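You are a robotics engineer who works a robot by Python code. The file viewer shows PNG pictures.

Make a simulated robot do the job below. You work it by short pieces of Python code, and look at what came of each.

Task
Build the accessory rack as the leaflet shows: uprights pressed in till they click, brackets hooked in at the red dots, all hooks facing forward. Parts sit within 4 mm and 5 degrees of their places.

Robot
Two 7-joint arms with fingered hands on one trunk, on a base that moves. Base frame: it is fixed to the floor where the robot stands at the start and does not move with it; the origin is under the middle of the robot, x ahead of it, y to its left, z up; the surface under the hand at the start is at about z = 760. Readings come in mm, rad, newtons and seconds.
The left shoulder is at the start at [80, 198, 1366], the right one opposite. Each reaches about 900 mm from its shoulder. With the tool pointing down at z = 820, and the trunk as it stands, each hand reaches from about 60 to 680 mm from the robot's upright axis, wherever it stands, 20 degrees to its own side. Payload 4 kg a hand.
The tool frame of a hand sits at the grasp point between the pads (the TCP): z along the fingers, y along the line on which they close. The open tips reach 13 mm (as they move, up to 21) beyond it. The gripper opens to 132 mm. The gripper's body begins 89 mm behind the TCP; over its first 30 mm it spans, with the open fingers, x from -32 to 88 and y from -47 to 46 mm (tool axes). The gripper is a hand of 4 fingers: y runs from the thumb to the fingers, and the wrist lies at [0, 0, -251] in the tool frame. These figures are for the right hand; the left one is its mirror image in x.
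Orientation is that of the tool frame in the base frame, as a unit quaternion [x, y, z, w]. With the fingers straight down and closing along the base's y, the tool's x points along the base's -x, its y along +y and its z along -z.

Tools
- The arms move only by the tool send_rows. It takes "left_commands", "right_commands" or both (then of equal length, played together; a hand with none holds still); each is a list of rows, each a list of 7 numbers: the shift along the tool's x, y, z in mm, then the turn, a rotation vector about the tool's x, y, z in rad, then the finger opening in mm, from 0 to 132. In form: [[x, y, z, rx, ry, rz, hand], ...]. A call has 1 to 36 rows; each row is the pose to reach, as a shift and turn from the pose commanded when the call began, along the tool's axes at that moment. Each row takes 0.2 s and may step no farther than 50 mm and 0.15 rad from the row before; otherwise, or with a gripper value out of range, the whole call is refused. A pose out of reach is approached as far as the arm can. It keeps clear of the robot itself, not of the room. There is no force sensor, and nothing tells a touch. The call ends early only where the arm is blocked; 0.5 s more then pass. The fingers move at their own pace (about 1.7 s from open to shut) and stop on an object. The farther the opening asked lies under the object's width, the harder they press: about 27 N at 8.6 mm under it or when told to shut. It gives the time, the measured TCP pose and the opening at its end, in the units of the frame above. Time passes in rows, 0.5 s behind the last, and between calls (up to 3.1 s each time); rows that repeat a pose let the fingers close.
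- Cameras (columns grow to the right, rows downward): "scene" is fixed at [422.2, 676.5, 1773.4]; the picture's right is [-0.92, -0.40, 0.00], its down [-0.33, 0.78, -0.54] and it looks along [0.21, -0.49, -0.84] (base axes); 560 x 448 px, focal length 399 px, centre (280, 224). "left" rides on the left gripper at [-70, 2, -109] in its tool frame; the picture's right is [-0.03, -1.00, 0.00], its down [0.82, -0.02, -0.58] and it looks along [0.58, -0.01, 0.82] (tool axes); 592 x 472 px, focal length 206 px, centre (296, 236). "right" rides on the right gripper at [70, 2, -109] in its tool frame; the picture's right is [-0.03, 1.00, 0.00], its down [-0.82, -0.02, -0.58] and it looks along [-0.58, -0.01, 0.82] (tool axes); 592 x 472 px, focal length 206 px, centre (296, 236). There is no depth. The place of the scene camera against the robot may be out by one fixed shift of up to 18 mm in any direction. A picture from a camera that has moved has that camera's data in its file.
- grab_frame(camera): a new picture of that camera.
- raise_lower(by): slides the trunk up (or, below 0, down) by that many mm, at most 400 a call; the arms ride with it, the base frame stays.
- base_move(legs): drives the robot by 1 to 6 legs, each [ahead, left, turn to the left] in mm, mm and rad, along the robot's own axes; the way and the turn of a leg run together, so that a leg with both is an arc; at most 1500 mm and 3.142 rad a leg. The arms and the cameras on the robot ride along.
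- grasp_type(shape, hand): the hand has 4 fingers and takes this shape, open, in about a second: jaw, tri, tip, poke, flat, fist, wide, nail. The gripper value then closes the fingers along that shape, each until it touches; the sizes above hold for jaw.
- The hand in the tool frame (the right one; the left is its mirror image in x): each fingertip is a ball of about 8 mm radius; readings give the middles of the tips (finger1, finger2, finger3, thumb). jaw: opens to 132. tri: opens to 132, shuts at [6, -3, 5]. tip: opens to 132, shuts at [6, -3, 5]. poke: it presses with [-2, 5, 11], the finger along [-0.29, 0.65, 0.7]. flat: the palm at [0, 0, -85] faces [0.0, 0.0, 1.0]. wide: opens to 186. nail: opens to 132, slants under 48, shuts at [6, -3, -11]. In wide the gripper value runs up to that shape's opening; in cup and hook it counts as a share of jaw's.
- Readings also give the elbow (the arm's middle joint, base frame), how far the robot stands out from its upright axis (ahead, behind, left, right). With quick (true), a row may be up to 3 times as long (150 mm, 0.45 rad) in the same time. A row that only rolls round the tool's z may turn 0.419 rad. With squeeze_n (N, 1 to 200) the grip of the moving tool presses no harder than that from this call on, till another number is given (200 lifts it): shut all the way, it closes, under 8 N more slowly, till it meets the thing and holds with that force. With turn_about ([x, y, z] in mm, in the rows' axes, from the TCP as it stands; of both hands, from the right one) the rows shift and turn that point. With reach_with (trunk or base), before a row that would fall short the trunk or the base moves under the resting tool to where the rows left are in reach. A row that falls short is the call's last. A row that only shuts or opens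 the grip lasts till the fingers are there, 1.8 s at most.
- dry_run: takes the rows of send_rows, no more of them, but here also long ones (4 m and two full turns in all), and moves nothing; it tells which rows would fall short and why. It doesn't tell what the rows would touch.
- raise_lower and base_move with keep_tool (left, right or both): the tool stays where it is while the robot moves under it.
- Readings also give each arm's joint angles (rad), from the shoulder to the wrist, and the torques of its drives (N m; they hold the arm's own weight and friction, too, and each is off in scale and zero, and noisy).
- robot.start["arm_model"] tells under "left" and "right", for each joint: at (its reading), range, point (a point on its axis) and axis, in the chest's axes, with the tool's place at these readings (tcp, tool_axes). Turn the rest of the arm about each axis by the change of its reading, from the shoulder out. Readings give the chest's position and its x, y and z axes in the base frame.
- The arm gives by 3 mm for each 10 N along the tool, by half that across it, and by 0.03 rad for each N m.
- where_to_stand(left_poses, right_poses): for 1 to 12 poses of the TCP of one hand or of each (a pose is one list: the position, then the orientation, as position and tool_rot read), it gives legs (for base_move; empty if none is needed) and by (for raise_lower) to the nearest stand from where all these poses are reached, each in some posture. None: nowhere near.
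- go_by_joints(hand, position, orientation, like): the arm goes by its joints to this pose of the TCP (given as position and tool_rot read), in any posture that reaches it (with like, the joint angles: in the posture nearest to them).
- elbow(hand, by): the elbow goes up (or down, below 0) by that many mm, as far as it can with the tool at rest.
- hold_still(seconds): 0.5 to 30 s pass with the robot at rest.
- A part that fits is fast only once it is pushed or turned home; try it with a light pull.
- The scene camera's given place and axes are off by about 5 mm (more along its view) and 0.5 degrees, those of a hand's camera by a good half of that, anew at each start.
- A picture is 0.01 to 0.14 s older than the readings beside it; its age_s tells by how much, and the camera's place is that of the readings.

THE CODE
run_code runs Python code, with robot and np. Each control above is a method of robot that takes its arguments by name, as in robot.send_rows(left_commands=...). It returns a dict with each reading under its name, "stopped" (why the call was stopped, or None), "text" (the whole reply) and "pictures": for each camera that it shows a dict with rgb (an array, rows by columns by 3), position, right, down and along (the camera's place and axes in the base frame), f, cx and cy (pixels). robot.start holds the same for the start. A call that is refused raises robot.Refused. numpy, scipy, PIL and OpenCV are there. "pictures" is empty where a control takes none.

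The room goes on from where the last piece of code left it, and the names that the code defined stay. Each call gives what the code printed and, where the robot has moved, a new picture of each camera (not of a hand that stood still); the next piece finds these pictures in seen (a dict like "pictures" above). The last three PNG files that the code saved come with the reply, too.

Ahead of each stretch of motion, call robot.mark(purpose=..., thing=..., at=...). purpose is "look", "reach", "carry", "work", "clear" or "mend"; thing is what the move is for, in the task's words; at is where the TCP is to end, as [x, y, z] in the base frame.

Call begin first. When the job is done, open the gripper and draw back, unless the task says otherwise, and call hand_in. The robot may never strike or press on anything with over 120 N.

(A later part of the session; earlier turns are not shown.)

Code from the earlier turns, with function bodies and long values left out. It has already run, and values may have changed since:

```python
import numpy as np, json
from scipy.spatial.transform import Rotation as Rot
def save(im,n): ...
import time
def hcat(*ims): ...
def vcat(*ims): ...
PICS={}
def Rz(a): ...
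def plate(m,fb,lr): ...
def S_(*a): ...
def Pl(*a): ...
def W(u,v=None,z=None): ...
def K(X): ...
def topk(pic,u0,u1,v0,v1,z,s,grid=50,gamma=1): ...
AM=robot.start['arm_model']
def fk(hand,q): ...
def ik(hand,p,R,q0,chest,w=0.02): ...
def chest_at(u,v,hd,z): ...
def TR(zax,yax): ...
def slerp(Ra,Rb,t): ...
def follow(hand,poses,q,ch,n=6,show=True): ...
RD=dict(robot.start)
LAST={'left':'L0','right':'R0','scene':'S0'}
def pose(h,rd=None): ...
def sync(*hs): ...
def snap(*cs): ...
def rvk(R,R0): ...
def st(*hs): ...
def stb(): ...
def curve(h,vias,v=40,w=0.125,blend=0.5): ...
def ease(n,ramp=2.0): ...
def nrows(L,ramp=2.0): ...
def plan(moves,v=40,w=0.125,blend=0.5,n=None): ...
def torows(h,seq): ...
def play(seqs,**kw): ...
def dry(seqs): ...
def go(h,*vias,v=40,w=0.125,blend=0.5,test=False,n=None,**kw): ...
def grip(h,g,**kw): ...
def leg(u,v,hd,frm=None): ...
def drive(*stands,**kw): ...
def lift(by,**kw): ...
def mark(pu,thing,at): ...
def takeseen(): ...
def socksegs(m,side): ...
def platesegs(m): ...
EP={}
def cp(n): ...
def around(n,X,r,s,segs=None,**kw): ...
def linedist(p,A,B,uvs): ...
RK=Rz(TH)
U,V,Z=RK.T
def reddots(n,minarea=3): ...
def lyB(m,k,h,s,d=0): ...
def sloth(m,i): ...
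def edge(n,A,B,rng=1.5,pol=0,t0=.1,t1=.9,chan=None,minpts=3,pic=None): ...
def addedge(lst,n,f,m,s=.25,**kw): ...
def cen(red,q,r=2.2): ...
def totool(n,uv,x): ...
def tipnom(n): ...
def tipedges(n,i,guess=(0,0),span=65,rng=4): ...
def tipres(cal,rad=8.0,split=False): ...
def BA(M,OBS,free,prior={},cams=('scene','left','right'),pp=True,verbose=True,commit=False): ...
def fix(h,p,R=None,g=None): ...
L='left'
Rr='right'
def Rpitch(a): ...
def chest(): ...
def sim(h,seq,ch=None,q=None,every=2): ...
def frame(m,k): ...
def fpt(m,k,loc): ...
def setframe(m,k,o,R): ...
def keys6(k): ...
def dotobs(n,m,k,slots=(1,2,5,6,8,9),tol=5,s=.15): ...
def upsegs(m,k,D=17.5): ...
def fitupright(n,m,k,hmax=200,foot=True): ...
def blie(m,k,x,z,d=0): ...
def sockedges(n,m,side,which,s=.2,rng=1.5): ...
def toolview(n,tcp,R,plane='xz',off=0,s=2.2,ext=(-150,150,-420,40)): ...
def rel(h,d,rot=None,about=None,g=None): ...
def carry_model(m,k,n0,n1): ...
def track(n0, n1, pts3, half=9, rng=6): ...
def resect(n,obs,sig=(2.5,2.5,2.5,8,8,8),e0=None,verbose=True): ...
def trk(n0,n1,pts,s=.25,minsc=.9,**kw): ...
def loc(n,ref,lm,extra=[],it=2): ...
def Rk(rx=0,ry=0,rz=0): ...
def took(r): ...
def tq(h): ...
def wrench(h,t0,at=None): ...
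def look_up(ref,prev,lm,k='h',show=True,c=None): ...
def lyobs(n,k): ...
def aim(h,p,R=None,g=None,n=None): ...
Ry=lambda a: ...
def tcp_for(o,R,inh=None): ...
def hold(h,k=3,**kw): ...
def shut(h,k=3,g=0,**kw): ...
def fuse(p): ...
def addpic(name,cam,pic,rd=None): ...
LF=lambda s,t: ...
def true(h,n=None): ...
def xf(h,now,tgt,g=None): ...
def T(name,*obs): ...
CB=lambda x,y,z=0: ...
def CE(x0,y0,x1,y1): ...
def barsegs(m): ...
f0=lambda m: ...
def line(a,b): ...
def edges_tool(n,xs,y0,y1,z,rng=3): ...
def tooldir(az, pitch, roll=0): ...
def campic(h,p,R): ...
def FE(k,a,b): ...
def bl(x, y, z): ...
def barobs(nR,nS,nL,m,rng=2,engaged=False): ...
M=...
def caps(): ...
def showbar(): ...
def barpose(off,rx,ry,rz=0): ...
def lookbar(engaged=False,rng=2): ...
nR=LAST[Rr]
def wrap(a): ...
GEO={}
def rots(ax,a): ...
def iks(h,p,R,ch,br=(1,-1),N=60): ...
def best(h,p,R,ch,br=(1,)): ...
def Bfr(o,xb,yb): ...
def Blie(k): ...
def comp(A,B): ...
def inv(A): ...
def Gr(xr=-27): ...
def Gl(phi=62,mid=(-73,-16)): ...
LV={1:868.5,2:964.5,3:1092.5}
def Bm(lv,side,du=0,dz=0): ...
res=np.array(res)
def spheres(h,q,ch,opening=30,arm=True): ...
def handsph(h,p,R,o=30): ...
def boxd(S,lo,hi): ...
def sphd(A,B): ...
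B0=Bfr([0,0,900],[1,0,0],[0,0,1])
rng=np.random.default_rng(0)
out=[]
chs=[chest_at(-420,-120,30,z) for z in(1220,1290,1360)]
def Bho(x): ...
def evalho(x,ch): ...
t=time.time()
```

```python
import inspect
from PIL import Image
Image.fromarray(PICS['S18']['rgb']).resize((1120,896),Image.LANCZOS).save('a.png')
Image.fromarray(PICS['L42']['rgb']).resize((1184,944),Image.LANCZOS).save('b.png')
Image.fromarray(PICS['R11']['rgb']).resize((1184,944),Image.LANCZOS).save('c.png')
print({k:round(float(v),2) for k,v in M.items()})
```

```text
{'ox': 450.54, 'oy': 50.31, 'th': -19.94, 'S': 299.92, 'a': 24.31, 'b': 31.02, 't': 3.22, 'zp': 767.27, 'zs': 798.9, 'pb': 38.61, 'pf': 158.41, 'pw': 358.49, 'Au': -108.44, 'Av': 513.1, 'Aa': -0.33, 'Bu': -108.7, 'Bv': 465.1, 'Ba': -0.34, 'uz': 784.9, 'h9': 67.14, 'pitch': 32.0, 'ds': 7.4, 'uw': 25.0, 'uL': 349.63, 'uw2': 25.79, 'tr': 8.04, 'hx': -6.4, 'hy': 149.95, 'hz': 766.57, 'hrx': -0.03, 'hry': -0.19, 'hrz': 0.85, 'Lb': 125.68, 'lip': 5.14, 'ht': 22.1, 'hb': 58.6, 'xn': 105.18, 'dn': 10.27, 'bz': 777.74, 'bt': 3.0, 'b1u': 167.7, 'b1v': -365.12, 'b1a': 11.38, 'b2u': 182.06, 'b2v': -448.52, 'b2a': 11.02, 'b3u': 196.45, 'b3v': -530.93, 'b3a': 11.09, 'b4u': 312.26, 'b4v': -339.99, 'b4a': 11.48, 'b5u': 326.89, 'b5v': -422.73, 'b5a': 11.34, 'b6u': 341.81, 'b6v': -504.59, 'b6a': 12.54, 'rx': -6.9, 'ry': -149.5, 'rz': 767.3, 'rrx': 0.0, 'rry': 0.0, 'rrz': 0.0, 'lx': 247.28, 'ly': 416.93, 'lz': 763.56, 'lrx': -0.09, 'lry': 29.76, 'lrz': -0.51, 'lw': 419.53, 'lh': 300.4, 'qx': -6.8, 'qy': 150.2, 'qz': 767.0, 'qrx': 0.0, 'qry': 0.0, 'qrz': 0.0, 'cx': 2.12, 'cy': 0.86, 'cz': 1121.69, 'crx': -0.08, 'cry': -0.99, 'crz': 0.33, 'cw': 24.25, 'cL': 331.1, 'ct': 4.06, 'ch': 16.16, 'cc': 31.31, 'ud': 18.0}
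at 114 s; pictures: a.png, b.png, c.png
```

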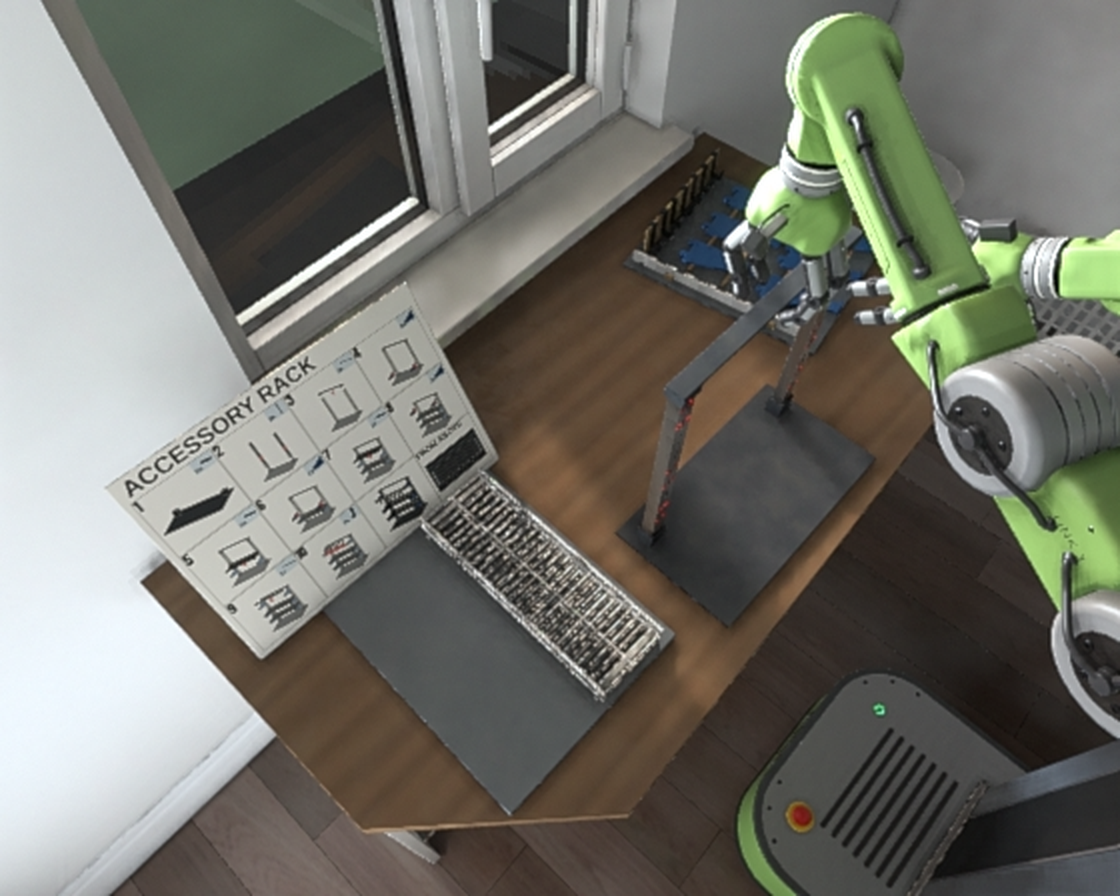

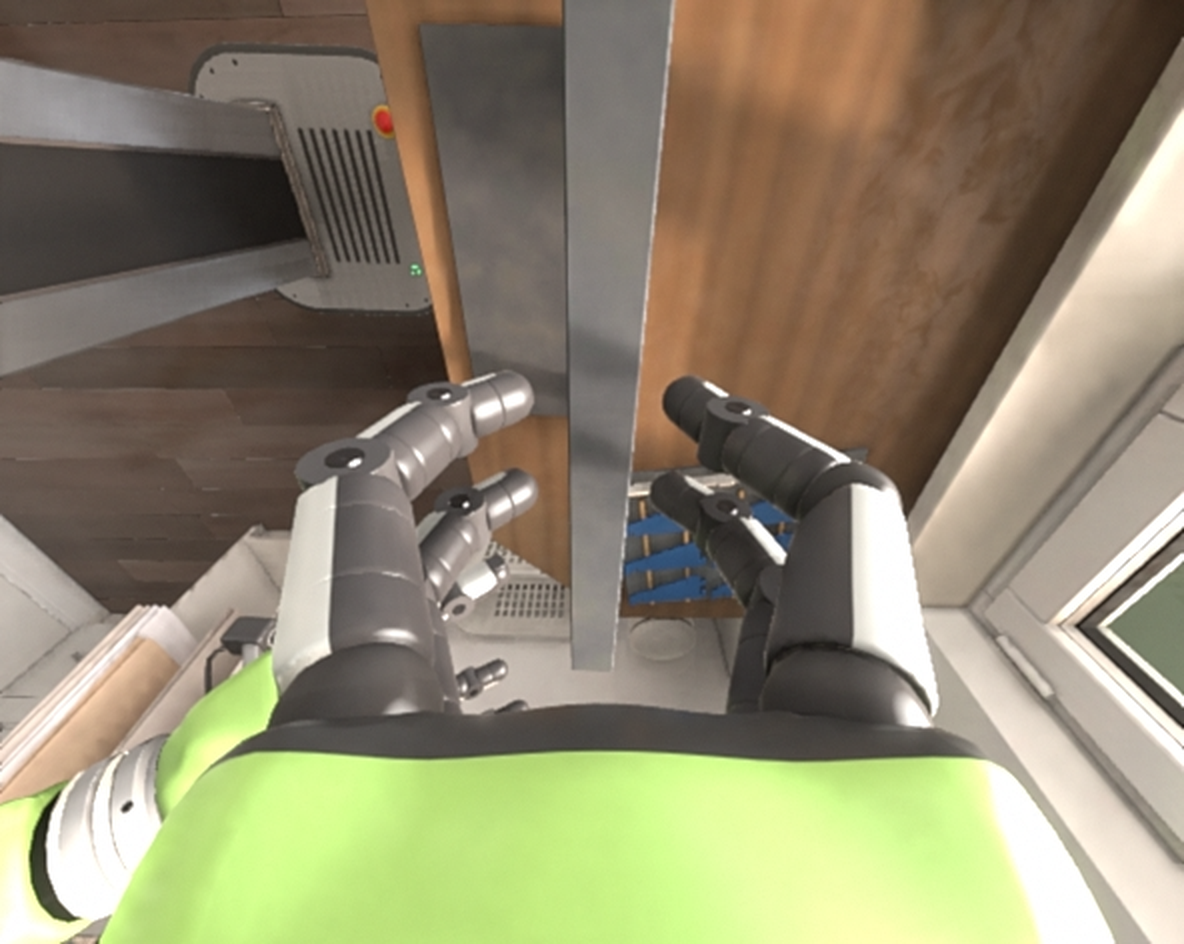

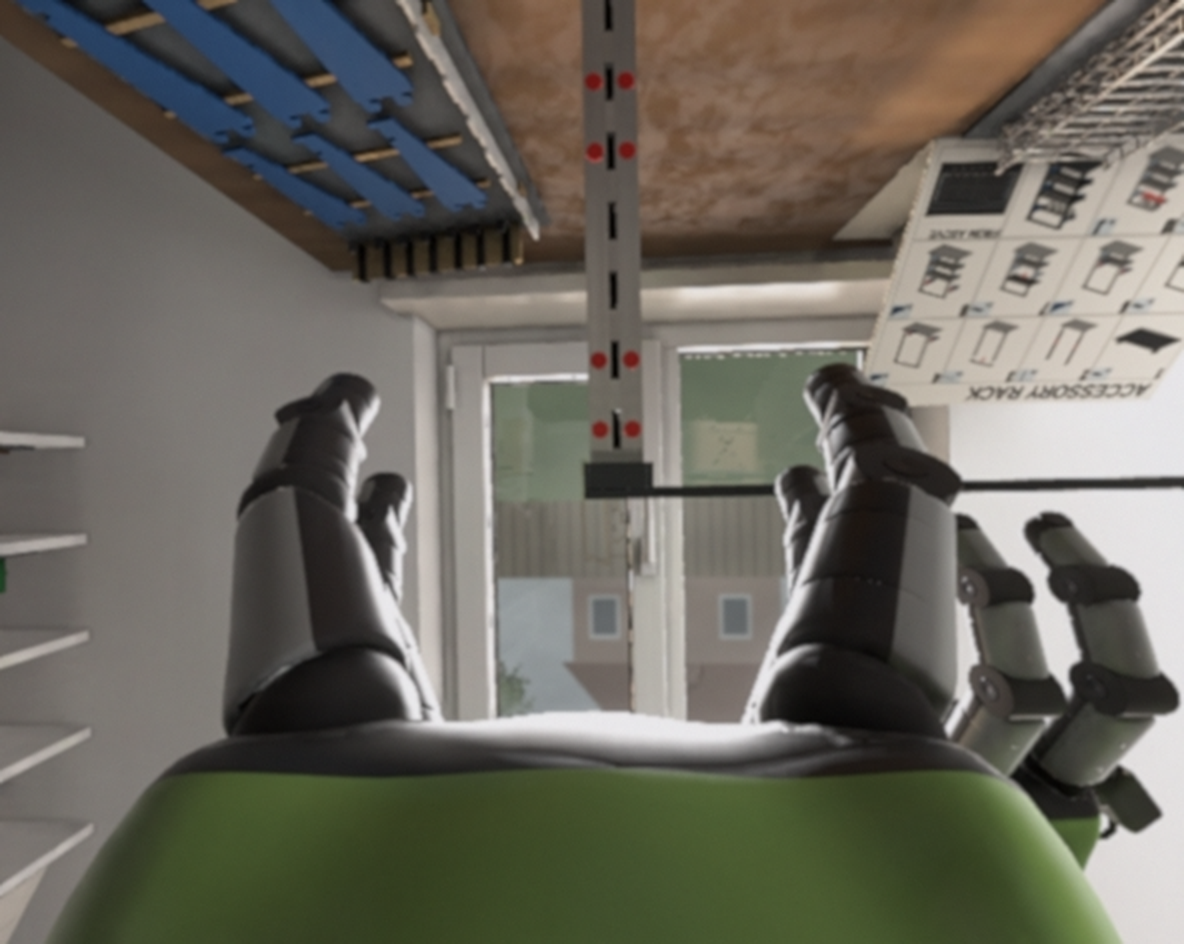

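```python
def Gl(phi=90,mid=(-84,-18),flip=True):
    a=np.radians(phi); z=np.array([np.cos(a),0,-np.sin(a)]); y=np.array([0,-1. if flip else 1.,0])
    return np.array([mid[0],0,mid[1]])-5*z,np.stack([np.cross(y,z),y,z],1)
for phi in (75,80,85,90):
    print(phi,[round(sphd(handsph(Rr,*Gr(),51),handsph(L,*Gl(phi,(mx,-18)),o)),1) for mx in(-76,-80,-84) for o in (3,24)])
import itertools,time
t0=time.time(); out=[]
for u,v,hd in itertools.product((-420,-470,-520,-570),(-350,-250,-150,-50),(-15,0,15,30)):
    row=[]
    for lv,cz,bs in((1,1220,('b5','b6')),(2,1290,('b4','b3')),(3,1380,('b1','b2'))):
        ch=chest_at(u,v,hd,cz)
        row.append([min(best(Rr,*comp(Blie(b),Gr()),ch)[1] for b in bs),min(best(L,*comp(Bm(lv,s,du),Gl(85)),ch)[1] for s in(1,-1) for du in(0,))])
    out.append((u,v,hd,np.array(row)))
for o in out:
    if o[3].min(1).max()>0.1: print(o[:3],o[3].round(2).ravel())
print(time.time()-t0, RD['stands out'], GEO['left']['s'],abs(GEO['left']['l1']),abs(GEO['left']['l2']),abs(GEO['left']['l3']))
```

```text
75 [np.float64(11.4), np.float64(11.4), np.float64(15.4), np.float64(15.3), np.float64(19.3), np.float64(19.3)]
80 [np.float64(7.2), np.float64(7.1), np.float64(11.2), np.float64(11.1), np.float64(15.1), np.float64(15.1)]
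85 [np.float64(3.1), np.float64(3.0), np.float64(7.0), np.float64(7.0), np.float64(11.0), np.float64(10.9)]
90 [np.float64(-0.8), np.float64(-0.9), np.float64(3.1), np.float64(3.0), np.float64(7.1), np.float64(7.0)]
(-420, -350, 15) [ 0.35  0.21 -9.    0.03  0.27 -9.  ]
(-420, -350, 30) [ 0.51  0.21  0.31  0.08  0.35 -9.  ]
(-420, -250, 15) [ 0.31  0.18  0.23  0.04  0.31 -9.  ]
(-420, -250, 30) [ 0.45  0.2   0.4   0.12  0.35 -9.  ]
(-420, -150, 30) [ 0.35  0.21  0.4   0.11  0.31 -9.  ]
(-470, -350, 30) [ 0.27  0.26 -9.    0.21  0.31  0.02]
(-470, -250, 30) [-9.    0.32  0.2   0.2   0.31  0.03]
(-470, -150, 30) [-9.    0.3   0.24  0.21  0.27  0.01]
(-520, -350, 30) [-9.    0.35 -9.    0.29  0.23  0.2 ]
(-520, -250, 30) [-9.    0.39 -9.    0.35  0.23  0.21]
(-520, -150, 30) [-9.    0.37 -9.    0.34  0.17  0.21]
1.0582020282745361 [625.0, 275.0, 287.0, 275.0] [ 77.68 198.31   0.2 ] 167.94884593465792 171.7755657897315 307.19428435751007
at 114 s; pictures: none, as the robot has not moved
```

```python
GLp=Gl(85,(-84,-18)); GRp=Gr()
ch0=chest_at(0,0,0,1300)
rng=np.random.default_rng(1); hits=[]; t0=time.time(); n=0
while time.time()-t0<80:
    n+=1
    Rb=Rot.random(random_state=rng).as_matrix()
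    zr=RK.T@Rb@GRp[1][:,2]; zl=RK.T@Rb@GLp[1][:,2]
    if zr[2]>.1 or zl[2]>.1 or zr[0]<-.3 or zl[0]<-.3 or zr[1]<-.4 or zl[1]>.4: continue
    c=rng.uniform([330,-250,850],[620,150,1150]); B=(W(c)-Rb@[-50,0,-20],Rb)
    a,ma=best(Rr,*comp(B,GRp),ch0)
    if ma<.25: continue
    b,mb=best(L,*comp(B,GLp),ch0)
    if mb<.25: continue
    SR,SL=spheres(Rr,a,ch0,51),spheres(L,b,ch0,20)
    d=min(sphd(SR[:18],SL),sphd(SL[:18],SR))
    if d<40: continue
    ar=np.degrees(Rot.from_matrix(Rb@Blie('b5')[1].T).magnitude()); al=np.degrees(Rot.from_matrix(Rb@Bm(1,1)[1].T).magnitude())
    hits.append((c,zr,zl,a,b,ma,mb,d,ar,al,B))
print(n,len(hits))
hits.sort(key=lambda h:max(h[8],h[9]))
for h in hits[:25]: print(h[0].round(),h[1].round(2),h[2].round(2),'R',h[3].round(1),'L',h[4].round(1),'%.2f %.2f %.0f rot %.0f %.0f'%h[5:10])
print(best(Rr,*comp(Blie('b5'),GRp),chest_at(-420,-250,15,1220)),best(L,*comp(Bm(1,1),GLp),chest_at(-560,-100,0,1300)),best(L,*comp(Bm(1,-1),GLp),chest_at(-560,-100,0,1300)))
```

```text
415800 3178
[ 598. -182.  861.] [-0.27 -0.32 -0.91] [ 0.9   0.25 -0.36] R [-0.1  1.1 -0.1  0.5  2.   2.3  1.9] L [-1.   0.5  0.1  0.8  1.5  1.4  1.4] 0.35 0.57 91 rot 82 87
[567.  29. 871.] [-0.09 -0.31 -0.95] [ 0.89  0.4  -0.22] R [-0.5  0.9  0.1  0.6  2.1  2.3  2.1] L [-0.8 -0.2  0.5  1.2  1.4  1.4  1.4] 0.52 0.92 94 rot 73 88
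[ 600.   32. 1001.] [-0.11 -0.3  -0.95] [ 0.89  0.39 -0.22] R [-0.5  1.2  0.2  0.3  1.9  2.5  1.9] L [-0.7 -0.2  0.5  1.6  1.5  1.5  0.9] 0.31 0.95 56 rot 73 88
[ 584. -192.  895.] [-0.29 -0.27 -0.92] [ 0.9   0.24 -0.36] R [-0.1  0.8  0.4  0.4  1.9  2.5  1.7] L [-1.   0.4  0.2  0.9  1.5  1.5  1.2] 0.33 0.70 56 rot 82 89
[543.  92. 950.] [-0.22 -0.27 -0.94] [ 0.91  0.29 -0.3 ] R [-0.6  1.2 -0.   0.4  2.   2.5  2.1] L [-0.6 -0.4  0.3  1.9  1.7  1.3  0.9] 0.34 0.67 87 rot 79 90
[554. -18. 907.] [-0.05 -0.38 -0.92] [ 0.94  0.3  -0.18] R [-0.5  0.6  0.7  0.4  1.8  2.5  2. ] L [-0.9 -0.3  0.6  1.2  1.3  1.4  1.5] 0.36 0.88 68 rot 80 90
[446. -55. 855.] [-0.04 -0.35 -0.94] [ 0.93  0.34 -0.16] R [-0.5 -0.2  1.3  0.6  1.9  2.5  2. ] L [-1.2 -0.3  0.8  0.8  1.1  1.8  1.6] 0.39 0.65 73 rot 77 90
[ 597. -101.  888.] [-0.18 -0.23 -0.96] [ 0.89  0.39 -0.25] R [-0.2  0.8  0.3  0.5  2.   2.4  1.8] L [-0.9  0.2  0.4  0.9  1.3  1.6  1.3] 0.46 0.81 67 rot 73 90
[561.  66. 903.] [ 0.91 -0.33 -0.26] [-0.18  0.24 -0.95] R [-1.   0.1  0.4  0.9  1.4  1.6  1. ] L [-0.4  0.5  0.8  0.3  2.   2.5  2.2] 0.90 0.26 65 rot 90 71
[ 615. -198.  901.] [-0.13 -0.32 -0.94] [ 0.93  0.28 -0.23] R [-0.1  0.7  0.4  0.6  1.9  2.4  1.7] L [-1.   0.6  0.2  0.5  1.3  1.5  1.6] 0.47 0.44 41 rot 80 90
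[599. -15. 901.] [-0.12 -0.29 -0.95] [ 0.93  0.31 -0.22] R [-0.4  1.   0.1  0.4  2.1  2.3  2.1] L [-0.8 -0.2  0.6  1.1  1.4  1.3  1.4] 0.40 0.96 95 rot 78 91
[511. -21. 877.] [ 0.07 -0.38 -0.92] [ 0.92  0.37 -0.08] R [-0.5  0.1  1.1  0.5  1.9  2.3  2.1] L [-1.  -0.2  0.5  1.   1.1  1.7  1.7] 0.44 0.85 95 rot 76 92
[573.  52. 851.] [-0.02 -0.32 -0.95] [ 0.93  0.35 -0.14] R [-0.5  1.   0.   0.5  2.1  2.1  2.3] L [-0.7 -0.2  0.4  1.2  1.3  1.3  1.7] 0.49 0.89 130 rot 76 92
[571. -86. 942.] [ 0.9  -0.38 -0.2 ] [-0.12  0.21 -0.97] R [-0.7 -0.2  0.4  1.5  1.5  1.4  0.9] L [-0.6  1.2 -0.1  0.5  2.1  2.4  2.4] 0.88 0.34 80 rot 92 68
[485. -20. 870.] [ 0.94 -0.27 -0.23] [-0.16  0.26 -0.95] R [-1.  -0.2  0.4  1.4  1.4  1.5  1.1] L [-0.6  0.4  0.8  0.4  2.   2.5  2.4] 0.82 0.34 64 rot 92 75
[ 590. -208.  914.] [-0.07 -0.32 -0.95] [ 0.95  0.28 -0.17] R [-0.1  0.4  0.9  0.5  1.9  2.4  1.7] L [-1.1  0.6  0.1  0.7  1.2  1.6  1.6] 0.46 0.51 43 rot 81 93
[614.   6. 975.] [ 0.93 -0.28 -0.24] [-0.19  0.21 -0.96] R [-0.8  0.   0.5  1.2  1.6  1.4  0.8] L [-0.5  1.3 -0.1  0.4  2.1  2.5  2.3] 0.99 0.37 70 rot 93 74
[ 498. -106.  864.] [ 0.92 -0.37 -0.1 ] [ 0.02  0.29 -0.96] R [-0.8 -0.3  0.3  1.4  1.2  1.4  1.4] L [-0.8  0.8  0.   0.9  2.   2.5  2.5] 0.76 0.40 75 rot 94 69
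[539.  -5. 935.] [-0.03 -0.33 -0.94] [ 0.96  0.26 -0.12] R [-0.5  0.4  1.   0.4  1.8  2.5  2. ] L [-0.9 -0.4  0.5  1.4  1.3  1.4  1.4] 0.33 0.79 72 rot 82 95
[564. -24. 857.] [ 0.91 -0.38 -0.17] [-0.11  0.15 -0.98] R [-0.8 -0.   0.5  0.9  1.3  1.4  1.2] L [-0.5  0.7  0.3  0.6  2.2  2.3  2.4] 0.87 0.55 87 rot 95 68
[454.  18. 910.] [-0.01 -0.3  -0.95] [ 0.95  0.29 -0.11] R [-0.6  0.   1.4  0.4  1.9  2.6  2.1] L [-1.1 -0.4  0.3  1.6  1.2  1.7  1.4] 0.31 0.74 85 rot 80 95
[ 543. -133.  897.] [ 0.92 -0.38 -0.1 ] [-0.02  0.21 -0.98] R [-0.7 -0.4  0.6  1.3  1.3  1.2  1.2] L [-0.7  1.1  0.   0.5  2.2  2.2  2.7] 0.75 0.31 120 rot 96 68
[ 425. -148.  883.] [ 0.93 -0.37 -0.03] [ 0.1   0.33 -0.94] R [-1.  -0.4  0.1  1.7  1.1  1.6  1.4] L [-1.   0.5  0.6  0.6  1.9  2.5  2.7] 0.56 0.33 85 rot 96 69
[ 552. -185.  875.] [-0.06 -0.27 -0.96] [ 0.95  0.27 -0.13] R [-0.1  0.2  1.   0.6  2.   2.4  1.8] L [-1.1  0.4  0.3  0.5  1.2  1.6  1.7] 0.50 0.50 43 rot 81 96
[507.  28. 934.] [ 0.1  -0.36 -0.93] [ 0.94  0.33 -0.02] R [-0.6  0.2  1.1  0.5  1.8  2.5  2.1] L [-0.9 -0.4  0.4  1.5  1.1  1.5  1.6] 0.33 0.80 80 rot 80 96
(array([0.23, 0.82, 0.17, 0.67, 2.46, 2.03, 0.58]), np.float64(0.3995236017668926)) (array([ 0.14, -0.4 ,  1.11,  1.18,  2.32,  2.28,  0.61]), np.float64(0.5374931875750875)) (array([-0.59, -0.01,  0.82,  1.09,  2.25,  2.3 ,  1.3 ]), np.float64(0.5576632185656512))
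at 114 s; pictures: none, as the robot has not moved
```

```python
for n in sorted(PICS,key=lambda s:(s[0],int(s[1:]))):
    if n[0]=='R' or n in('L0','L1','L2','L30','L35','L42'):
        p=cp(n); print(n,K(p['position']).round(),(RK.T@p['along']).round(2))
save(vcat([hcat([PICS[n]['rgb'] for n in('R0','R1','R2')]),hcat([PICS[n]['rgb'] for n in('R3','R5','R7')])]),'a.png') if False else None
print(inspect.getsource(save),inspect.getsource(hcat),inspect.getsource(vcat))
```

```text
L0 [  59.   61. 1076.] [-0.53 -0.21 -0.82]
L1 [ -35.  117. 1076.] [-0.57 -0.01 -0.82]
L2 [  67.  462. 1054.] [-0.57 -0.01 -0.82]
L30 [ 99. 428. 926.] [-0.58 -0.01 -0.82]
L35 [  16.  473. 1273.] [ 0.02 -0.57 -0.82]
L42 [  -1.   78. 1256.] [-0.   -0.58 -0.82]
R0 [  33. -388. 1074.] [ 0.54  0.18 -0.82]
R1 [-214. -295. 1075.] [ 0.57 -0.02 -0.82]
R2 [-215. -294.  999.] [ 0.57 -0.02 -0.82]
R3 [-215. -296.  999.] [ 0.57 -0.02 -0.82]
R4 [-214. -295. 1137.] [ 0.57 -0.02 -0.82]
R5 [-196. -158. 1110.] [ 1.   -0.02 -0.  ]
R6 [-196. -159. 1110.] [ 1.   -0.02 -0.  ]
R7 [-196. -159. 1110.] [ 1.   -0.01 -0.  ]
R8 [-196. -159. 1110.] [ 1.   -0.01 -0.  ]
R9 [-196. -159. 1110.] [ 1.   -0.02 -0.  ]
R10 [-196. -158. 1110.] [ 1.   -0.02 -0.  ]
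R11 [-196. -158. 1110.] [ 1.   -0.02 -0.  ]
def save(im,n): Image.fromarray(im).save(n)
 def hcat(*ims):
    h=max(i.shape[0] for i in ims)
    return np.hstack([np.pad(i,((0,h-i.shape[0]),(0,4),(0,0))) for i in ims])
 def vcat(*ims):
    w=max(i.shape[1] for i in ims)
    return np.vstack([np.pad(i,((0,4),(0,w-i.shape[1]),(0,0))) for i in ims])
at 114 s; pictures: none, as the robot has not moved
```

```python
save(vcat(hcat(PICS['R0']['rgb'],PICS['R1']['rgb']),hcat(PICS['L0']['rgb'],PICS['S0']['rgb'])),'a.png')
save(hcat(topk(cp('R1'),-800,300,-1200,100,0,.45,grid=200,gamma=.7),topk(cp('S0'),-800,300,-1200,100,0,.45,grid=200,gamma=.7)),'b.png')
save(topk(cp('R0'),0,450,-620,-200,777,2.4,grid=50,gamma=.8),'c.png')
```

```text
at 114 s; pictures: a.png, b.png, c.png
```

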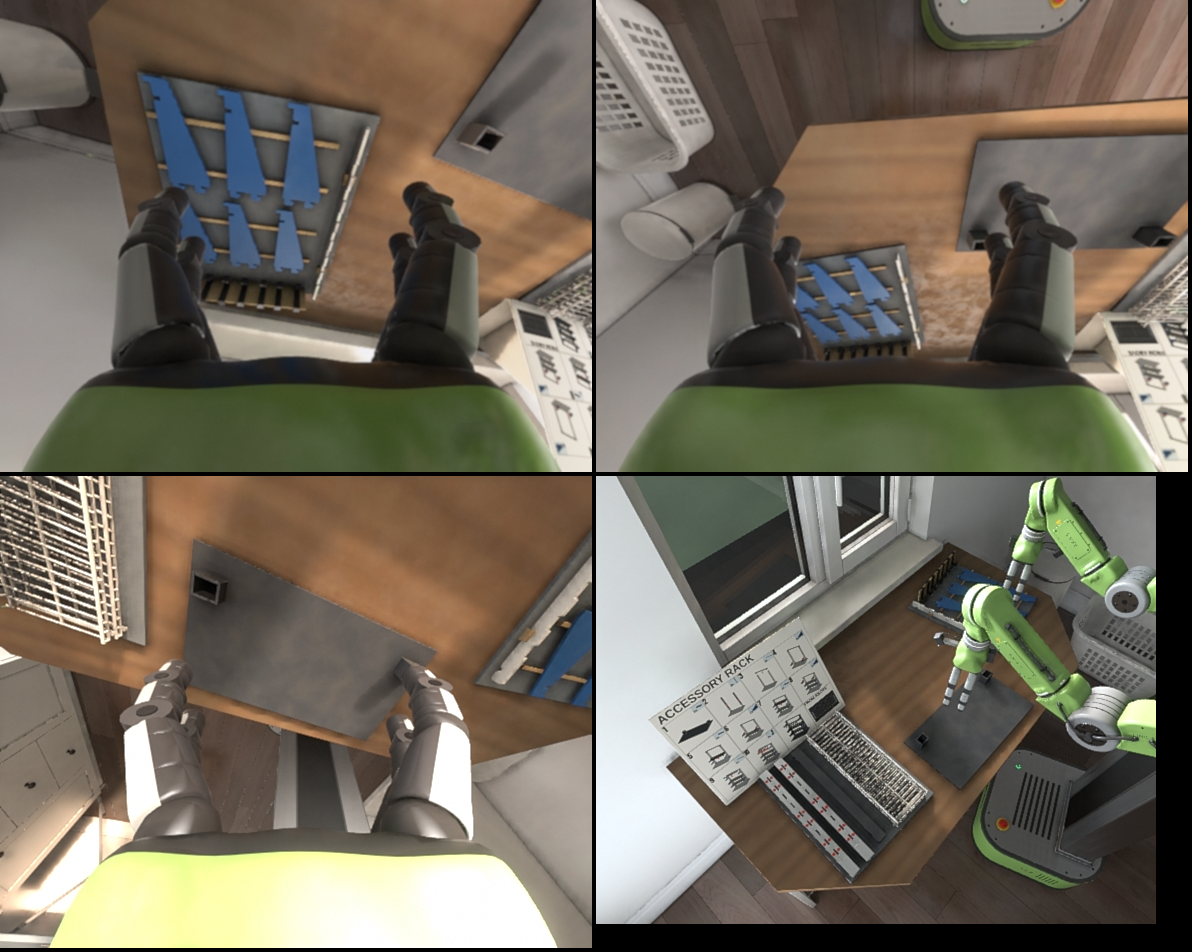

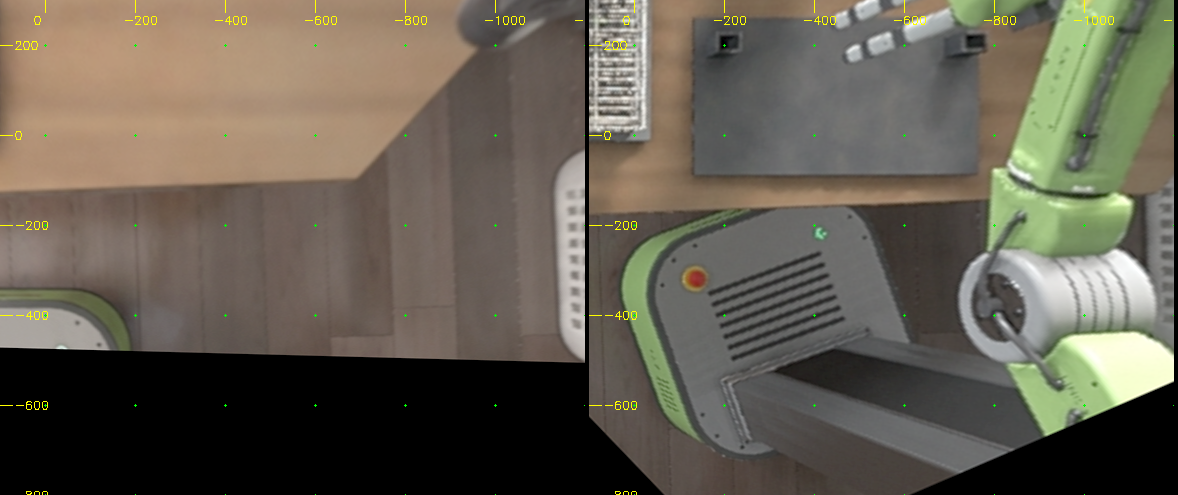

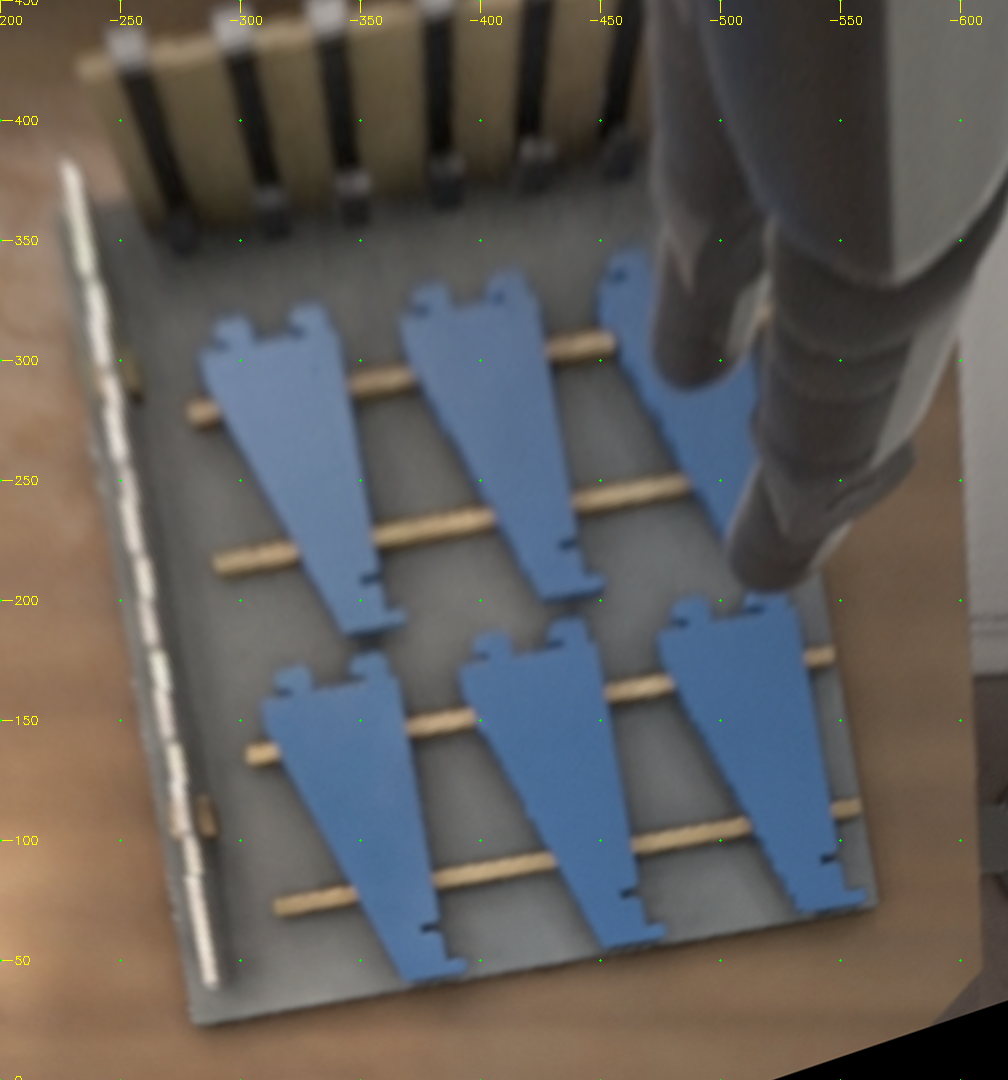

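```python
def obst(S):
    return min(boxd(S,[-140,-170,760],[20,170,1125]),boxd(S,[-205,-600,700],[500,600,795])+10,boxd(S,[340,-520,700],[430,-240,835]))
def trunkd(S,ch):
    k=(S[:,:3]-ch[0])@ch[1]; d=np.maximum(np.maximum(np.array([-200,-110,-900])-k,k-np.array([110,110,50])),0); return (np.linalg.norm(d,axis=1)-S[:,3]).min()
def Bfam(x,fam):
    # x: u,v,z,yaw,tilt about the bracket's length, tilt about the other level axis
    R0=np.array([[1,0,0],[0,0,-1],[0,1,0.]]) if fam=='a' else np.eye(3)
    Rb=RK@Rz(np.radians(x[3]))@Rot.from_rotvec(np.radians([x[4],x[5],0])).as_matrix()@R0
    return W(x[:3])-Rb@[-50,0,-20],Rb
def evho(B,ch):
    a,ma=best(Rr,*comp(B,GRp),ch)
    if ma<.15: return None
    b,mb=best(L,*comp(B,GLp),ch)
    if mb<.15: return None
    SR,SL=spheres(Rr,a,ch,51),spheres(L,b,ch,20)
    o=min(obst(SR),obst(SL)); d=min(sphd(SR[:18],SL),sphd(SL[:18],SR)); t=min(trunkd(SR[8:],ch),trunkd(SL[8:],ch))
    return min(ma/.35,mb/.35,o/40,d/60,t/40,(abs(a[5])-.15)/.3,(abs(b[5])-.15)/.3),ma,mb,o,d,t,a,b
def searchho(ch,fam,N=500,seed=0):
    rng=np.random.default_rng(seed); bs=(-9,None,None)
    lo,hi=(np.array([-200,-550,860,-170,-40,-25]),np.array([250,-200,1050,-60,40,25])) if fam=='a' else (np.array([-200,-550,860,60,-40,-25]),np.array([250,-200,1050,150,40,25]))
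    for i in range(N):
        x=rng.uniform(lo,hi) if i<N*.6 or bs[1] is None else np.clip(bs[1]+rng.normal(size=6)*[25,25,15,6,5,5],lo,hi)
        r=evho(Bfam(x,fam),ch)
        if r and r[0]>bs[0]: bs=(r[0],x,r)
    return bs
t0=time.time()
for s in [(-440,-150,30),(-440,-250,30),(-440,-350,30),(-420,-250,15),(-420,-350,15),(-520,-250,30),(-560,-100,0),(-540,-200,15)]:
    for cz in((1220,1290) if s[0]>-500 else (1300,1400)):
        for fam in'ab':
            sc,x,r=searchho(chest_at(*s,cz),fam)
            print(s,cz,fam,'%.2f'%sc,None if x is None else (x.round(),np.round(r[1:6],2)))
print(time.time()-t0)
```

```text
(-440, -150, 30) 1220 a -0.33 (array([ 176., -233.,  955.,  -60.,   10.,  -14.]), array([  0.21,   0.29,  -1.09, -19.78, -12.1 ]))
(-440, -150, 30) 1220 b 0.02 (array([  76., -272., 1037.,   85.,  -18.,   -4.]), array([ 0.29,  0.28,  2.2 ,  0.91, 12.57]))
(-440, -150, 30) 1290 a -0.13 (array([ 181., -419.,  901., -101.,  -20.,   10.]), array([ 0.16,  0.32, -5.35, 24.79, -4.12]))
(-440, -150, 30) 1290 b -0.25 (array([  -2., -303.,  938.,   80.,  -13.,   11.]), array([ 0.18,  0.15, -5.58, 86.27, -9.93]))
(-440, -250, 30) 1220 a 0.53 (array([ 195., -459.,  947., -106.,   16.,  -14.]), array([ 0.26,  0.23, 21.19, 31.58, 25.9 ]))
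(-440, -250, 30) 1220 b 0.61 (array([ 106., -320., 1007.,   83.,  -24.,   -7.]), array([ 0.55,  0.35, 28.43, 50.55, 24.48]))
(-440, -250, 30) 1290 a 0.62 (array([ 250., -387.,  943.,  -80.,  -18.,   13.]), array([ 0.24,  0.42, 26.83, 38.93, 24.96]))
(-440, -250, 30) 1290 b 0.55 (array([  61., -283.,  988.,   99.,  -19.,   -4.]), array([ 0.41,  0.19, 24.99, 95.83, 22.78]))
(-440, -350, 30) 1220 a 1.01 (array([ 250., -323., 1005.,  -73.,   19.,  -23.]), array([ 0.36,  0.59, 47.64, 60.49, 42.38]))
(-440, -350, 30) 1220 b 1.13 (array([ 250., -391., 1042.,   60.,  -36.,  -13.]), array([ 0.85,  0.41, 47.28, 67.93, 65.01]))
(-440, -350, 30) 1290 a 0.93 (array([ 163., -550.,  899., -135.,  -20.,   11.]), array([  0.32,   0.56,  38.73, 110.9 ,  50.44]))
(-440, -350, 30) 1290 b 0.96 (array([ 242., -386., 1037.,   62.,  -32.,   -4.]), array([ 0.79,  0.34, 39.38, 69.04, 50.13]))
(-420, -250, 15) 1220 a 0.55 (array([ 201., -429., 1041.,  -77.,   32.,    2.]), array([ 0.25,  0.57, 23.17, 40.94, 22.1 ]))
(-420, -250, 15) 1220 b 0.72 (array([  71., -449.,  994.,   76.,  -12.,   -2.]), array([ 0.26,  0.29, 33.2 , 42.91, 32.8 ]))
(-420, -250, 15) 1290 a 0.70 (array([ 223., -470.,  887.,  -76.,  -24.,  -15.]), array([ 0.36,  0.29, 32.16, 41.77, 33.78]))
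(-420, -250, 15) 1290 b 1.04 (array([ 101., -454.,  996.,  145.,    0.,   15.]), array([ 0.48,  0.36, 49.41, 77.36, 42.06]))
(-420, -350, 15) 1220 a 1.00 (array([ 250., -358., 1043.,  -63.,   24.,  -13.]), array([ 0.38,  0.69, 45.75, 61.13, 40.14]))
(-420, -350, 15) 1220 b 1.43 (array([ 177., -501., 1041.,  140.,   -8.,   25.]), array([  0.73,   0.52,  57.06, 105.61,  57.81]))
(-420, -350, 15) 1290 a 1.08 (array([ 233., -425., 1050.,  -79.,   33.,   -8.]), array([ 0.6 ,  0.49, 44.56, 64.81, 51.3 ]))
(-420, -350, 15) 1290 b 1.38 (array([ 217., -367., 1013.,  149.,  -15.,   16.]), array([  0.52,   0.48,  58.13, 145.97,  58.24]))
(-520, -250, 30) 1300 a 0.75 (array([ 238., -344., 1050.,  -79.,   -6.,   11.]), array([ 0.3 ,  0.31, 30.  , 54.56, 64.18]))
(-520, -250, 30) 1300 b 0.60 (array([ -47., -274.,  906.,  112.,  -14.,  -16.]), array([ 0.26,  0.21, 38.66, 41.51, 32.09]))
(-520, -250, 30) 1400 a 0.96 (array([ 171., -413., 1032.,  -99.,  -23.,   12.]), array([ 0.34,  0.51, 51.51, 63.76, 43.52]))
(-520, -250, 30) 1400 b 0.98 (array([ 118., -253., 1050.,  108.,  -36.,    6.]), array([ 0.46,  0.36, 40.68, 74.92, 39.15]))
(-560, -100, 0) 1300 a 1.31 (array([  44., -511., 1022., -118.,   10.,    7.]), array([ 0.46,  0.46, 62.71, 96.5 , 60.94]))
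(-560, -100, 0) 1300 b 0.83 (array([-125., -403., 1050.,   60.,  -16.,   20.]), array([ 0.36,  0.3 , 72.89, 86.98, 33.06]))
(-560, -100, 0) 1400 a 1.20 (array([  61., -439., 1013., -100.,  -12.,  -13.]), array([ 0.51,  0.5 , 76.59, 86.77, 47.81]))
(-560, -100, 0) 1400 b 1.13 (array([ -77., -307.,  966.,  150.,  -15.,   25.]), array([ 0.4 ,  0.7 , 46.55, 85.8 , 47.73]))
(-540, -200, 15) 1300 a 1.14 (array([ 145., -423.,  915.,  -95.,  -12.,   -8.]), array([ 0.46,  0.4 , 58.04, 90.08, 58.15]))
(-540, -200, 15) 1300 b 1.20 (array([  84., -322., 1036.,  144.,  -10.,   25.]), array([  0.47,   0.46,  47.83, 117.84,  67.26]))
(-540, -200, 15) 1400 a 1.04 (array([ 130., -396.,  995.,  -90.,  -15.,   -8.]), array([ 0.45,  0.44, 61.39, 88.31, 41.79]))
(-540, -200, 15) 1400 b 1.08 (array([  50., -385., 1025.,  105.,  -30.,   25.]), array([ 0.4 ,  0.41, 43.37, 78.73, 51.12]))
48.72630524635315
at 114 s; pictures: none, as the robot has not moved
```

```python
def up(P,d): return P[0]+Z*d,P[1]
for lv,bs,czs in((1,('b5','b6'),(1200,1230,1260,1290)),(2,('b4','b3'),(1260,1290,1320,1350)),(3,('b1','b2'),(1360,1390,1420))):
    out=[]
    for u,v,hd,cz in itertools.product((-420,-440,-460,-480,-500,-520),(-400,-350,-300,-250),(20,30,40),czs):
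        ch=chest_at(u,v,hd,cz)
        a=min(best(Rr,*up(comp(Blie(b),GRp),d),ch)[1] for b in bs for d in(0,80))
        if a<.15: continue
        b=min(best(L,*comp(Bm(lv,s,du,8),GLp),ch)[1] for s in(1,-1) for du in(0,-25))
        out.append((round(min(a,b),2),round(a,2),round(b,2),u,v,hd,cz))
    out.sort(reverse=True); print(lv); [print(o) for o in out[:10]]
for h in(L,Rr):
    p,R=pose(h); print(h,RD[h+'_gripper_width'],((np.array(RD[h+'_fingertips'])-p)@R).round(1))
```

```text
1
(np.float64(0.35), np.float64(0.45), np.float64(0.35), -420, -350, 40, 1260)
(np.float64(0.35), np.float64(0.45), np.float64(0.35), -420, -400, 40, 1260)
(np.float64(0.35), np.float64(0.4), np.float64(0.35), -420, -250, 40, 1260)
(np.float64(0.35), np.float64(0.4), np.float64(0.35), -420, -300, 40, 1260)
(np.float64(0.35), np.float64(0.4), np.float64(0.35), -420, -300, 30, 1260)
(np.float64(0.35), np.float64(0.4), np.float64(0.35), -420, -350, 30, 1260)
(np.float64(0.35), np.float64(0.4), np.float64(0.35), -420, -400, 30, 1260)
(np.float64(0.35), np.float64(0.4), np.float64(0.35), -440, -350, 40, 1260)
(np.float64(0.35), np.float64(0.4), np.float64(0.35), -440, -400, 40, 1260)
(np.float64(0.35), np.float64(0.35), np.float64(0.47), -420, -300, 40, 1290)
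2
(np.float64(0.27), np.float64(0.27), np.float64(0.35), -420, -250, 40, 1350)
(np.float64(0.27), np.float64(0.27), np.float64(0.35), -420, -300, 40, 1350)
(np.float64(0.27), np.float64(0.27), np.float64(0.28), -460, -250, 40, 1320)
(np.float64(0.24), np.float64(0.24), np.float64(0.35), -440, -250, 40, 1350)
(np.float64(0.24), np.float64(0.24), np.float64(0.35), -440, -300, 40, 1350)
(np.float64(0.24), np.float64(0.24), np.float64(0.25), -460, -300, 40, 1320)
(np.float64(0.23), np.float64(0.23), np.float64(0.35), -420, -350, 40, 1350)
(np.float64(0.23), np.float64(0.23), np.float64(0.33), -420, -250, 30, 1350)
(np.float64(0.21), np.float64(0.35), np.float64(0.21), -420, -300, 40, 1320)
(np.float64(0.21), np.float64(0.35), np.float64(0.21), -460, -250, 40, 1290)
3
(np.float64(0.21), np.float64(0.27), np.float64(0.21), -500, -250, 40, 1390)
(np.float64(0.21), np.float64(0.24), np.float64(0.21), -460, -250, 40, 1420)
(np.float64(0.21), np.float64(0.24), np.float64(0.21), -480, -300, 40, 1420)
(np.float64(0.21), np.float64(0.24), np.float64(0.21), -520, -250, 40, 1390)
(np.float64(0.21), np.float64(0.24), np.float64(0.21), -520, -300, 40, 1390)
(np.float64(0.21), np.float64(0.23), np.float64(0.21), -480, -350, 40, 1420)
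(np.float64(0.21), np.float64(0.23), np.float64(0.21), -520, -350, 40, 1390)
(np.float64(0.21), np.float64(0.23), np.float64(0.21), -520, -400, 40, 1390)
(np.float64(0.2), np.float64(0.24), np.float64(0.2), -460, -300, 40, 1420)
(np.float64(0.2), np.float64(0.23), np.float64(0.2), -460, -400, 40, 1420)
left 40.8 [[ 181.2  401.7 1150. ]
 [ 169.5  367.9 1148.9]
 [ 222.4  348.1 1149. ]
 [ 234.6  382.8 1149. ]]
right 132.0 [[1100.6   33.3  345.6]
 [1119.4   20.7  317.4]
 [1090.3 -119.2  359.7]
 [1071.3 -106.6  387. ]]
at 114 s; pictures: none, as the robot has not moved
```

```python
print(RD['left_fingertips'],RD['right_fingertips'])
def optho(ch,fam,pick,lv,N=2500,seed=0):
    rng=np.random.default_rng(seed); bs=(1e9,None,None)
    lo,hi=(np.array([-200,-550,860,-170,-30,-25]),np.array([280,-200,1150,-50,30,25])) if fam=='a' else (np.array([-200,-550,860,50,-40,-25]),np.array([280,-200,1150,150,40,25]))
    P=comp(Blie(pick),GRp); Mt=comp(Bm(lv,-1),GLp)
    ds=lambda A,B:max(np.linalg.norm(A[0]-B[0])/40,Rot.from_matrix(A[1]@B[1].T).magnitude()/.125)+.3*np.linalg.norm(A[0]-B[0])/40
    for i in range(N):
        x=rng.uniform(lo,hi) if i<N*.4 or bs[1] is None else np.clip(bs[1]+rng.normal(size=6)*np.array([25,25,15,6,5,5])*rng.uniform(.2,1),lo,hi)
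        B=Bfam(x,fam); r=evho(B,ch)
        if r:
            c=ds(comp(B,GRp),P)+ds(comp(B,GLp),Mt)+40*max(0,.9-r[0])
            if c<bs[0]: bs=(c,x,r)
    return bs
A1=(-430,-340,35); chA=chest_at(*A1,1260)
for fam in'ab':
    for sd in(0,1):
        c,x,r=optho(chA,fam,'b5',1,seed=sd); print(fam,'%.1f'%c,x.round(),np.round(r[:6],2),r[6].round(2),r[7].round(2))
print(best(Rr,*comp(Blie('b5'),GRp),chA),best(L,*comp(Bm(1,1),GLp),chA),best(L,*comp(Bm(1,-1),GLp),chA))
```

```text
[[-17.7, 28.7, 4.6], [18.1, 27.9, 4.8], [18.2, -28.6, 4.5], [-18.6, -28.0, 5.4]] [[18.2, 74.6, 5.3], [-17.9, 74.3, 6.0], [-17.8, -74.7, 5.5], [17.8, -74.3, 5.4]]
a 23.5 [ 250. -281.  875.  -50.  -24.  -14.] [ 0.92  0.39  0.4  39.81 63.56 36.7 ] [ 0.15  1.18 -0.07  0.42  1.89  2.38  1.82] [-1.07  0.77  0.14  0.44  1.58  1.14  1.57]
a 25.4 [ 240. -268.  867.  -50.  -15.    9.] [ 0.9   0.39  0.32 36.41 56.96 38.28] [0.31 0.99 0.18 0.42 2.27 2.42 1.69] [-1.09  0.91 -0.03  0.35  1.35  1.24  1.33]
b 35.3 [  79. -464. 1027.   67.  -12.   16.] [ 0.84  0.38  0.42 63.64 56.12 33.41] [-0.15 -0.77  0.31  2.11  1.01  1.32  0.78] [-1.13  1.07  0.1   0.96  2.37  2.45  2.4 ]
b 36.3 [  90. -428. 1022.   76.  -14.   16.] [ 0.84  0.32  0.44 49.66 74.67 33.49] [-0.14 -0.83  0.4   2.02  0.99  1.13  0.98] [-1.08  0.88  0.42  0.84  2.4   2.36  2.57]
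(array([0.51, 0.56, 0.34, 0.75, 2.46, 2.03, 0.65]), np.float64(0.39998376283871906)) (array([ 0.05, -0.01,  1.07,  0.84,  2.35,  2.31,  0.08]), np.float64(0.5141777370513627)) (array([-0.66, -0.48,  1.3 ,  1.13,  2.24,  2.39,  0.71]), np.float64(0.35496701941743924))
at 114 s; pictures: none, as the robot has not moved
```

```python
def back(P,d): return P[0]-P[1][:,2]*d,P[1]
for x in ([215,-385,900,-75,-15,0],[220,-400,890,-80,-18,0],[200,-420,890,-90,-18,0],[230,-370,890,-70,-18,-5],[230,-400,900,-75,-10,-10]):
    r=evho(Bfam(np.array(x,float),'a'),chA); print(x,None if r is None else (np.round(r[:6],2),r[6].round(2),r[7].round(2)))
def chk(h,poses,ch,n=5,q=None,o=30,other=None,show=True):
    # best posture along a path: joint margin and clearances
    for k in range(len(poses)):
        for t in ([1.] if k==0 else np.linspace(0,1,n+1)[1:]):
            a=poses[max(k-1,0)]; p=a[0]*(1-t)+poses[k][0]*t; R=slerp(a[1],poses[k][1],t)
            q,m=best(h,p,R,ch)
            if q is None: print(K(p).round(),'unreachable'); continue
            S=spheres(h,q,ch,o); print(K(p).round(),q.round(2),'m %.2f rack %.0f table %.0f trunk %.0f'%(m,boxd(S,[-25,-170,760],[20,170,1125]),boxd(S,[-205,-600,700],[500,600,792]),trunkd(S[8:],ch)))
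HO=Bfam(np.array([220,-400,890,-80,-18,0.]),'a'); PL=comp(HO,GLp); print(K(PL[0]),RK.T@PL[1])
Mr=comp(Bm(1,-1,-30,8),GLp); Ml=comp(Bm(1,1,-30,8),GLp)
chk(L,[PL,(W(20,-350,910),slerp(PL[1],Mr[1],.3)),(W(-140,-260,900),slerp(PL[1],Mr[1],.7)),(W(-150,-150,880),Mr[1]),Ml],chA,4)
```

```text
[215, -385, 900, -75, -15, 0] None
[220, -400, 890, -80, -18, 0] None
[200, -420, 890, -90, -18, 0] None
[230, -370, 890, -70, -18, -5] (array([ 0.08,  0.17,  0.57, 58.47, 29.65,  3.18]), array([0.41, 0.61, 0.77, 0.34, 1.85, 2.69, 1.67]), array([-1.13,  0.48,  0.38,  0.6 ,  1.67,  0.9 ,  1.28]))
[230, -400, 900, -75, -10, -10] (array([-0.05,  0.25,  0.6 , 56.21, 56.19, -1.81]), array([0.44, 0.35, 1.14, 0.29, 1.95, 2.5 , 1.87]), array([-1.16,  0.58,  0.15,  0.68,  1.41,  0.81,  1.61]))
[ 207.48 -367.24  892.16] [[ 0.09 -0.3   0.95]
 [-1.   -0.05  0.08]
 [ 0.03 -0.95 -0.31]]
[ 207. -367.  892.] [-1.13  0.4   0.42  0.71  1.85  0.75  1.04] m 0.68 rack 126 table 54 trunk -2
[ 161. -363.  897.] [-1.18  0.22  0.55  0.88  1.93  0.99  0.91] m 0.68 rack 114 table 61 trunk -25
[ 114. -359.  901.] [-1.24 -0.02  0.97  0.7   1.9   1.14  0.97] m 0.63 rack 116 table 68 trunk -43
[  67. -354.  906.] [-1.3  -0.11  0.95  0.93  1.9   1.39  0.88] m 0.57 rack 124 table 74 trunk -58
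[  20. -350.  910.] [-1.35 -0.23  1.08  0.99  1.86  1.6   0.88] m 0.52 rack 140 table 81 trunk -62
[ -20. -328.  908.] [-1.35 -0.27  0.99  1.23  1.83  1.86  0.79] m 0.52 rack 114 table 82 trunk -62
[ -60. -305.  905.] [-1.33 -0.37  1.06  1.33  1.81  2.05  0.77] m 0.53 rack 96 table 83 trunk -62
[-100. -282.  902.] [-1.3  -0.47  1.1   1.46  1.79  2.26  0.74] m 0.56 rack 98 table 82 trunk -62
[-140. -260.  900.] [-1.25 -0.66  1.25  1.49  1.83  2.37  0.77] m 0.40 rack 103 table 83 trunk -55
[-142. -232.  895.] [-1.11 -0.71  1.3   1.49  1.92  2.39  0.76] m 0.36 rack 91 table 80 trunk -42
[-145. -205.  890.] [-0.97 -0.72  1.32  1.49  1.99  2.44  0.71] m 0.34 rack 89 table 78 trunk -28
[-148. -178.  885.] [-0.82 -0.71  1.32  1.47  2.04  2.52  0.64] m 0.34 rack 88 table 76 trunk -20
[-150. -150.  880.] [-0.67 -0.76  1.44  1.34  2.15  2.51  0.63] m 0.22 rack 81 table 74 trunk -11
[-143.  -75.  876.] [-0.43 -0.69  1.4   1.31  2.17  2.51  0.4 ] m 0.26 rack 74 table 70 trunk 7
[-136.    0.  872.] [-0.22 -0.54  1.32  1.24  2.18  2.52  0.19] m 0.34 rack 66 table 65 trunk 17
[-129.   75.  868.] [-0.05 -0.31  1.17  1.16  2.18  2.54  0.01] m 0.33 rack 59 table 61 trunk 45
[-121.  150.  863.] [ 0.09 -0.1   1.09  0.96  2.27  2.43 -0.04] m 0.44 rack 52 table 57 trunk 88
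at 114 s; pictures: none, as the robot has not moved
```

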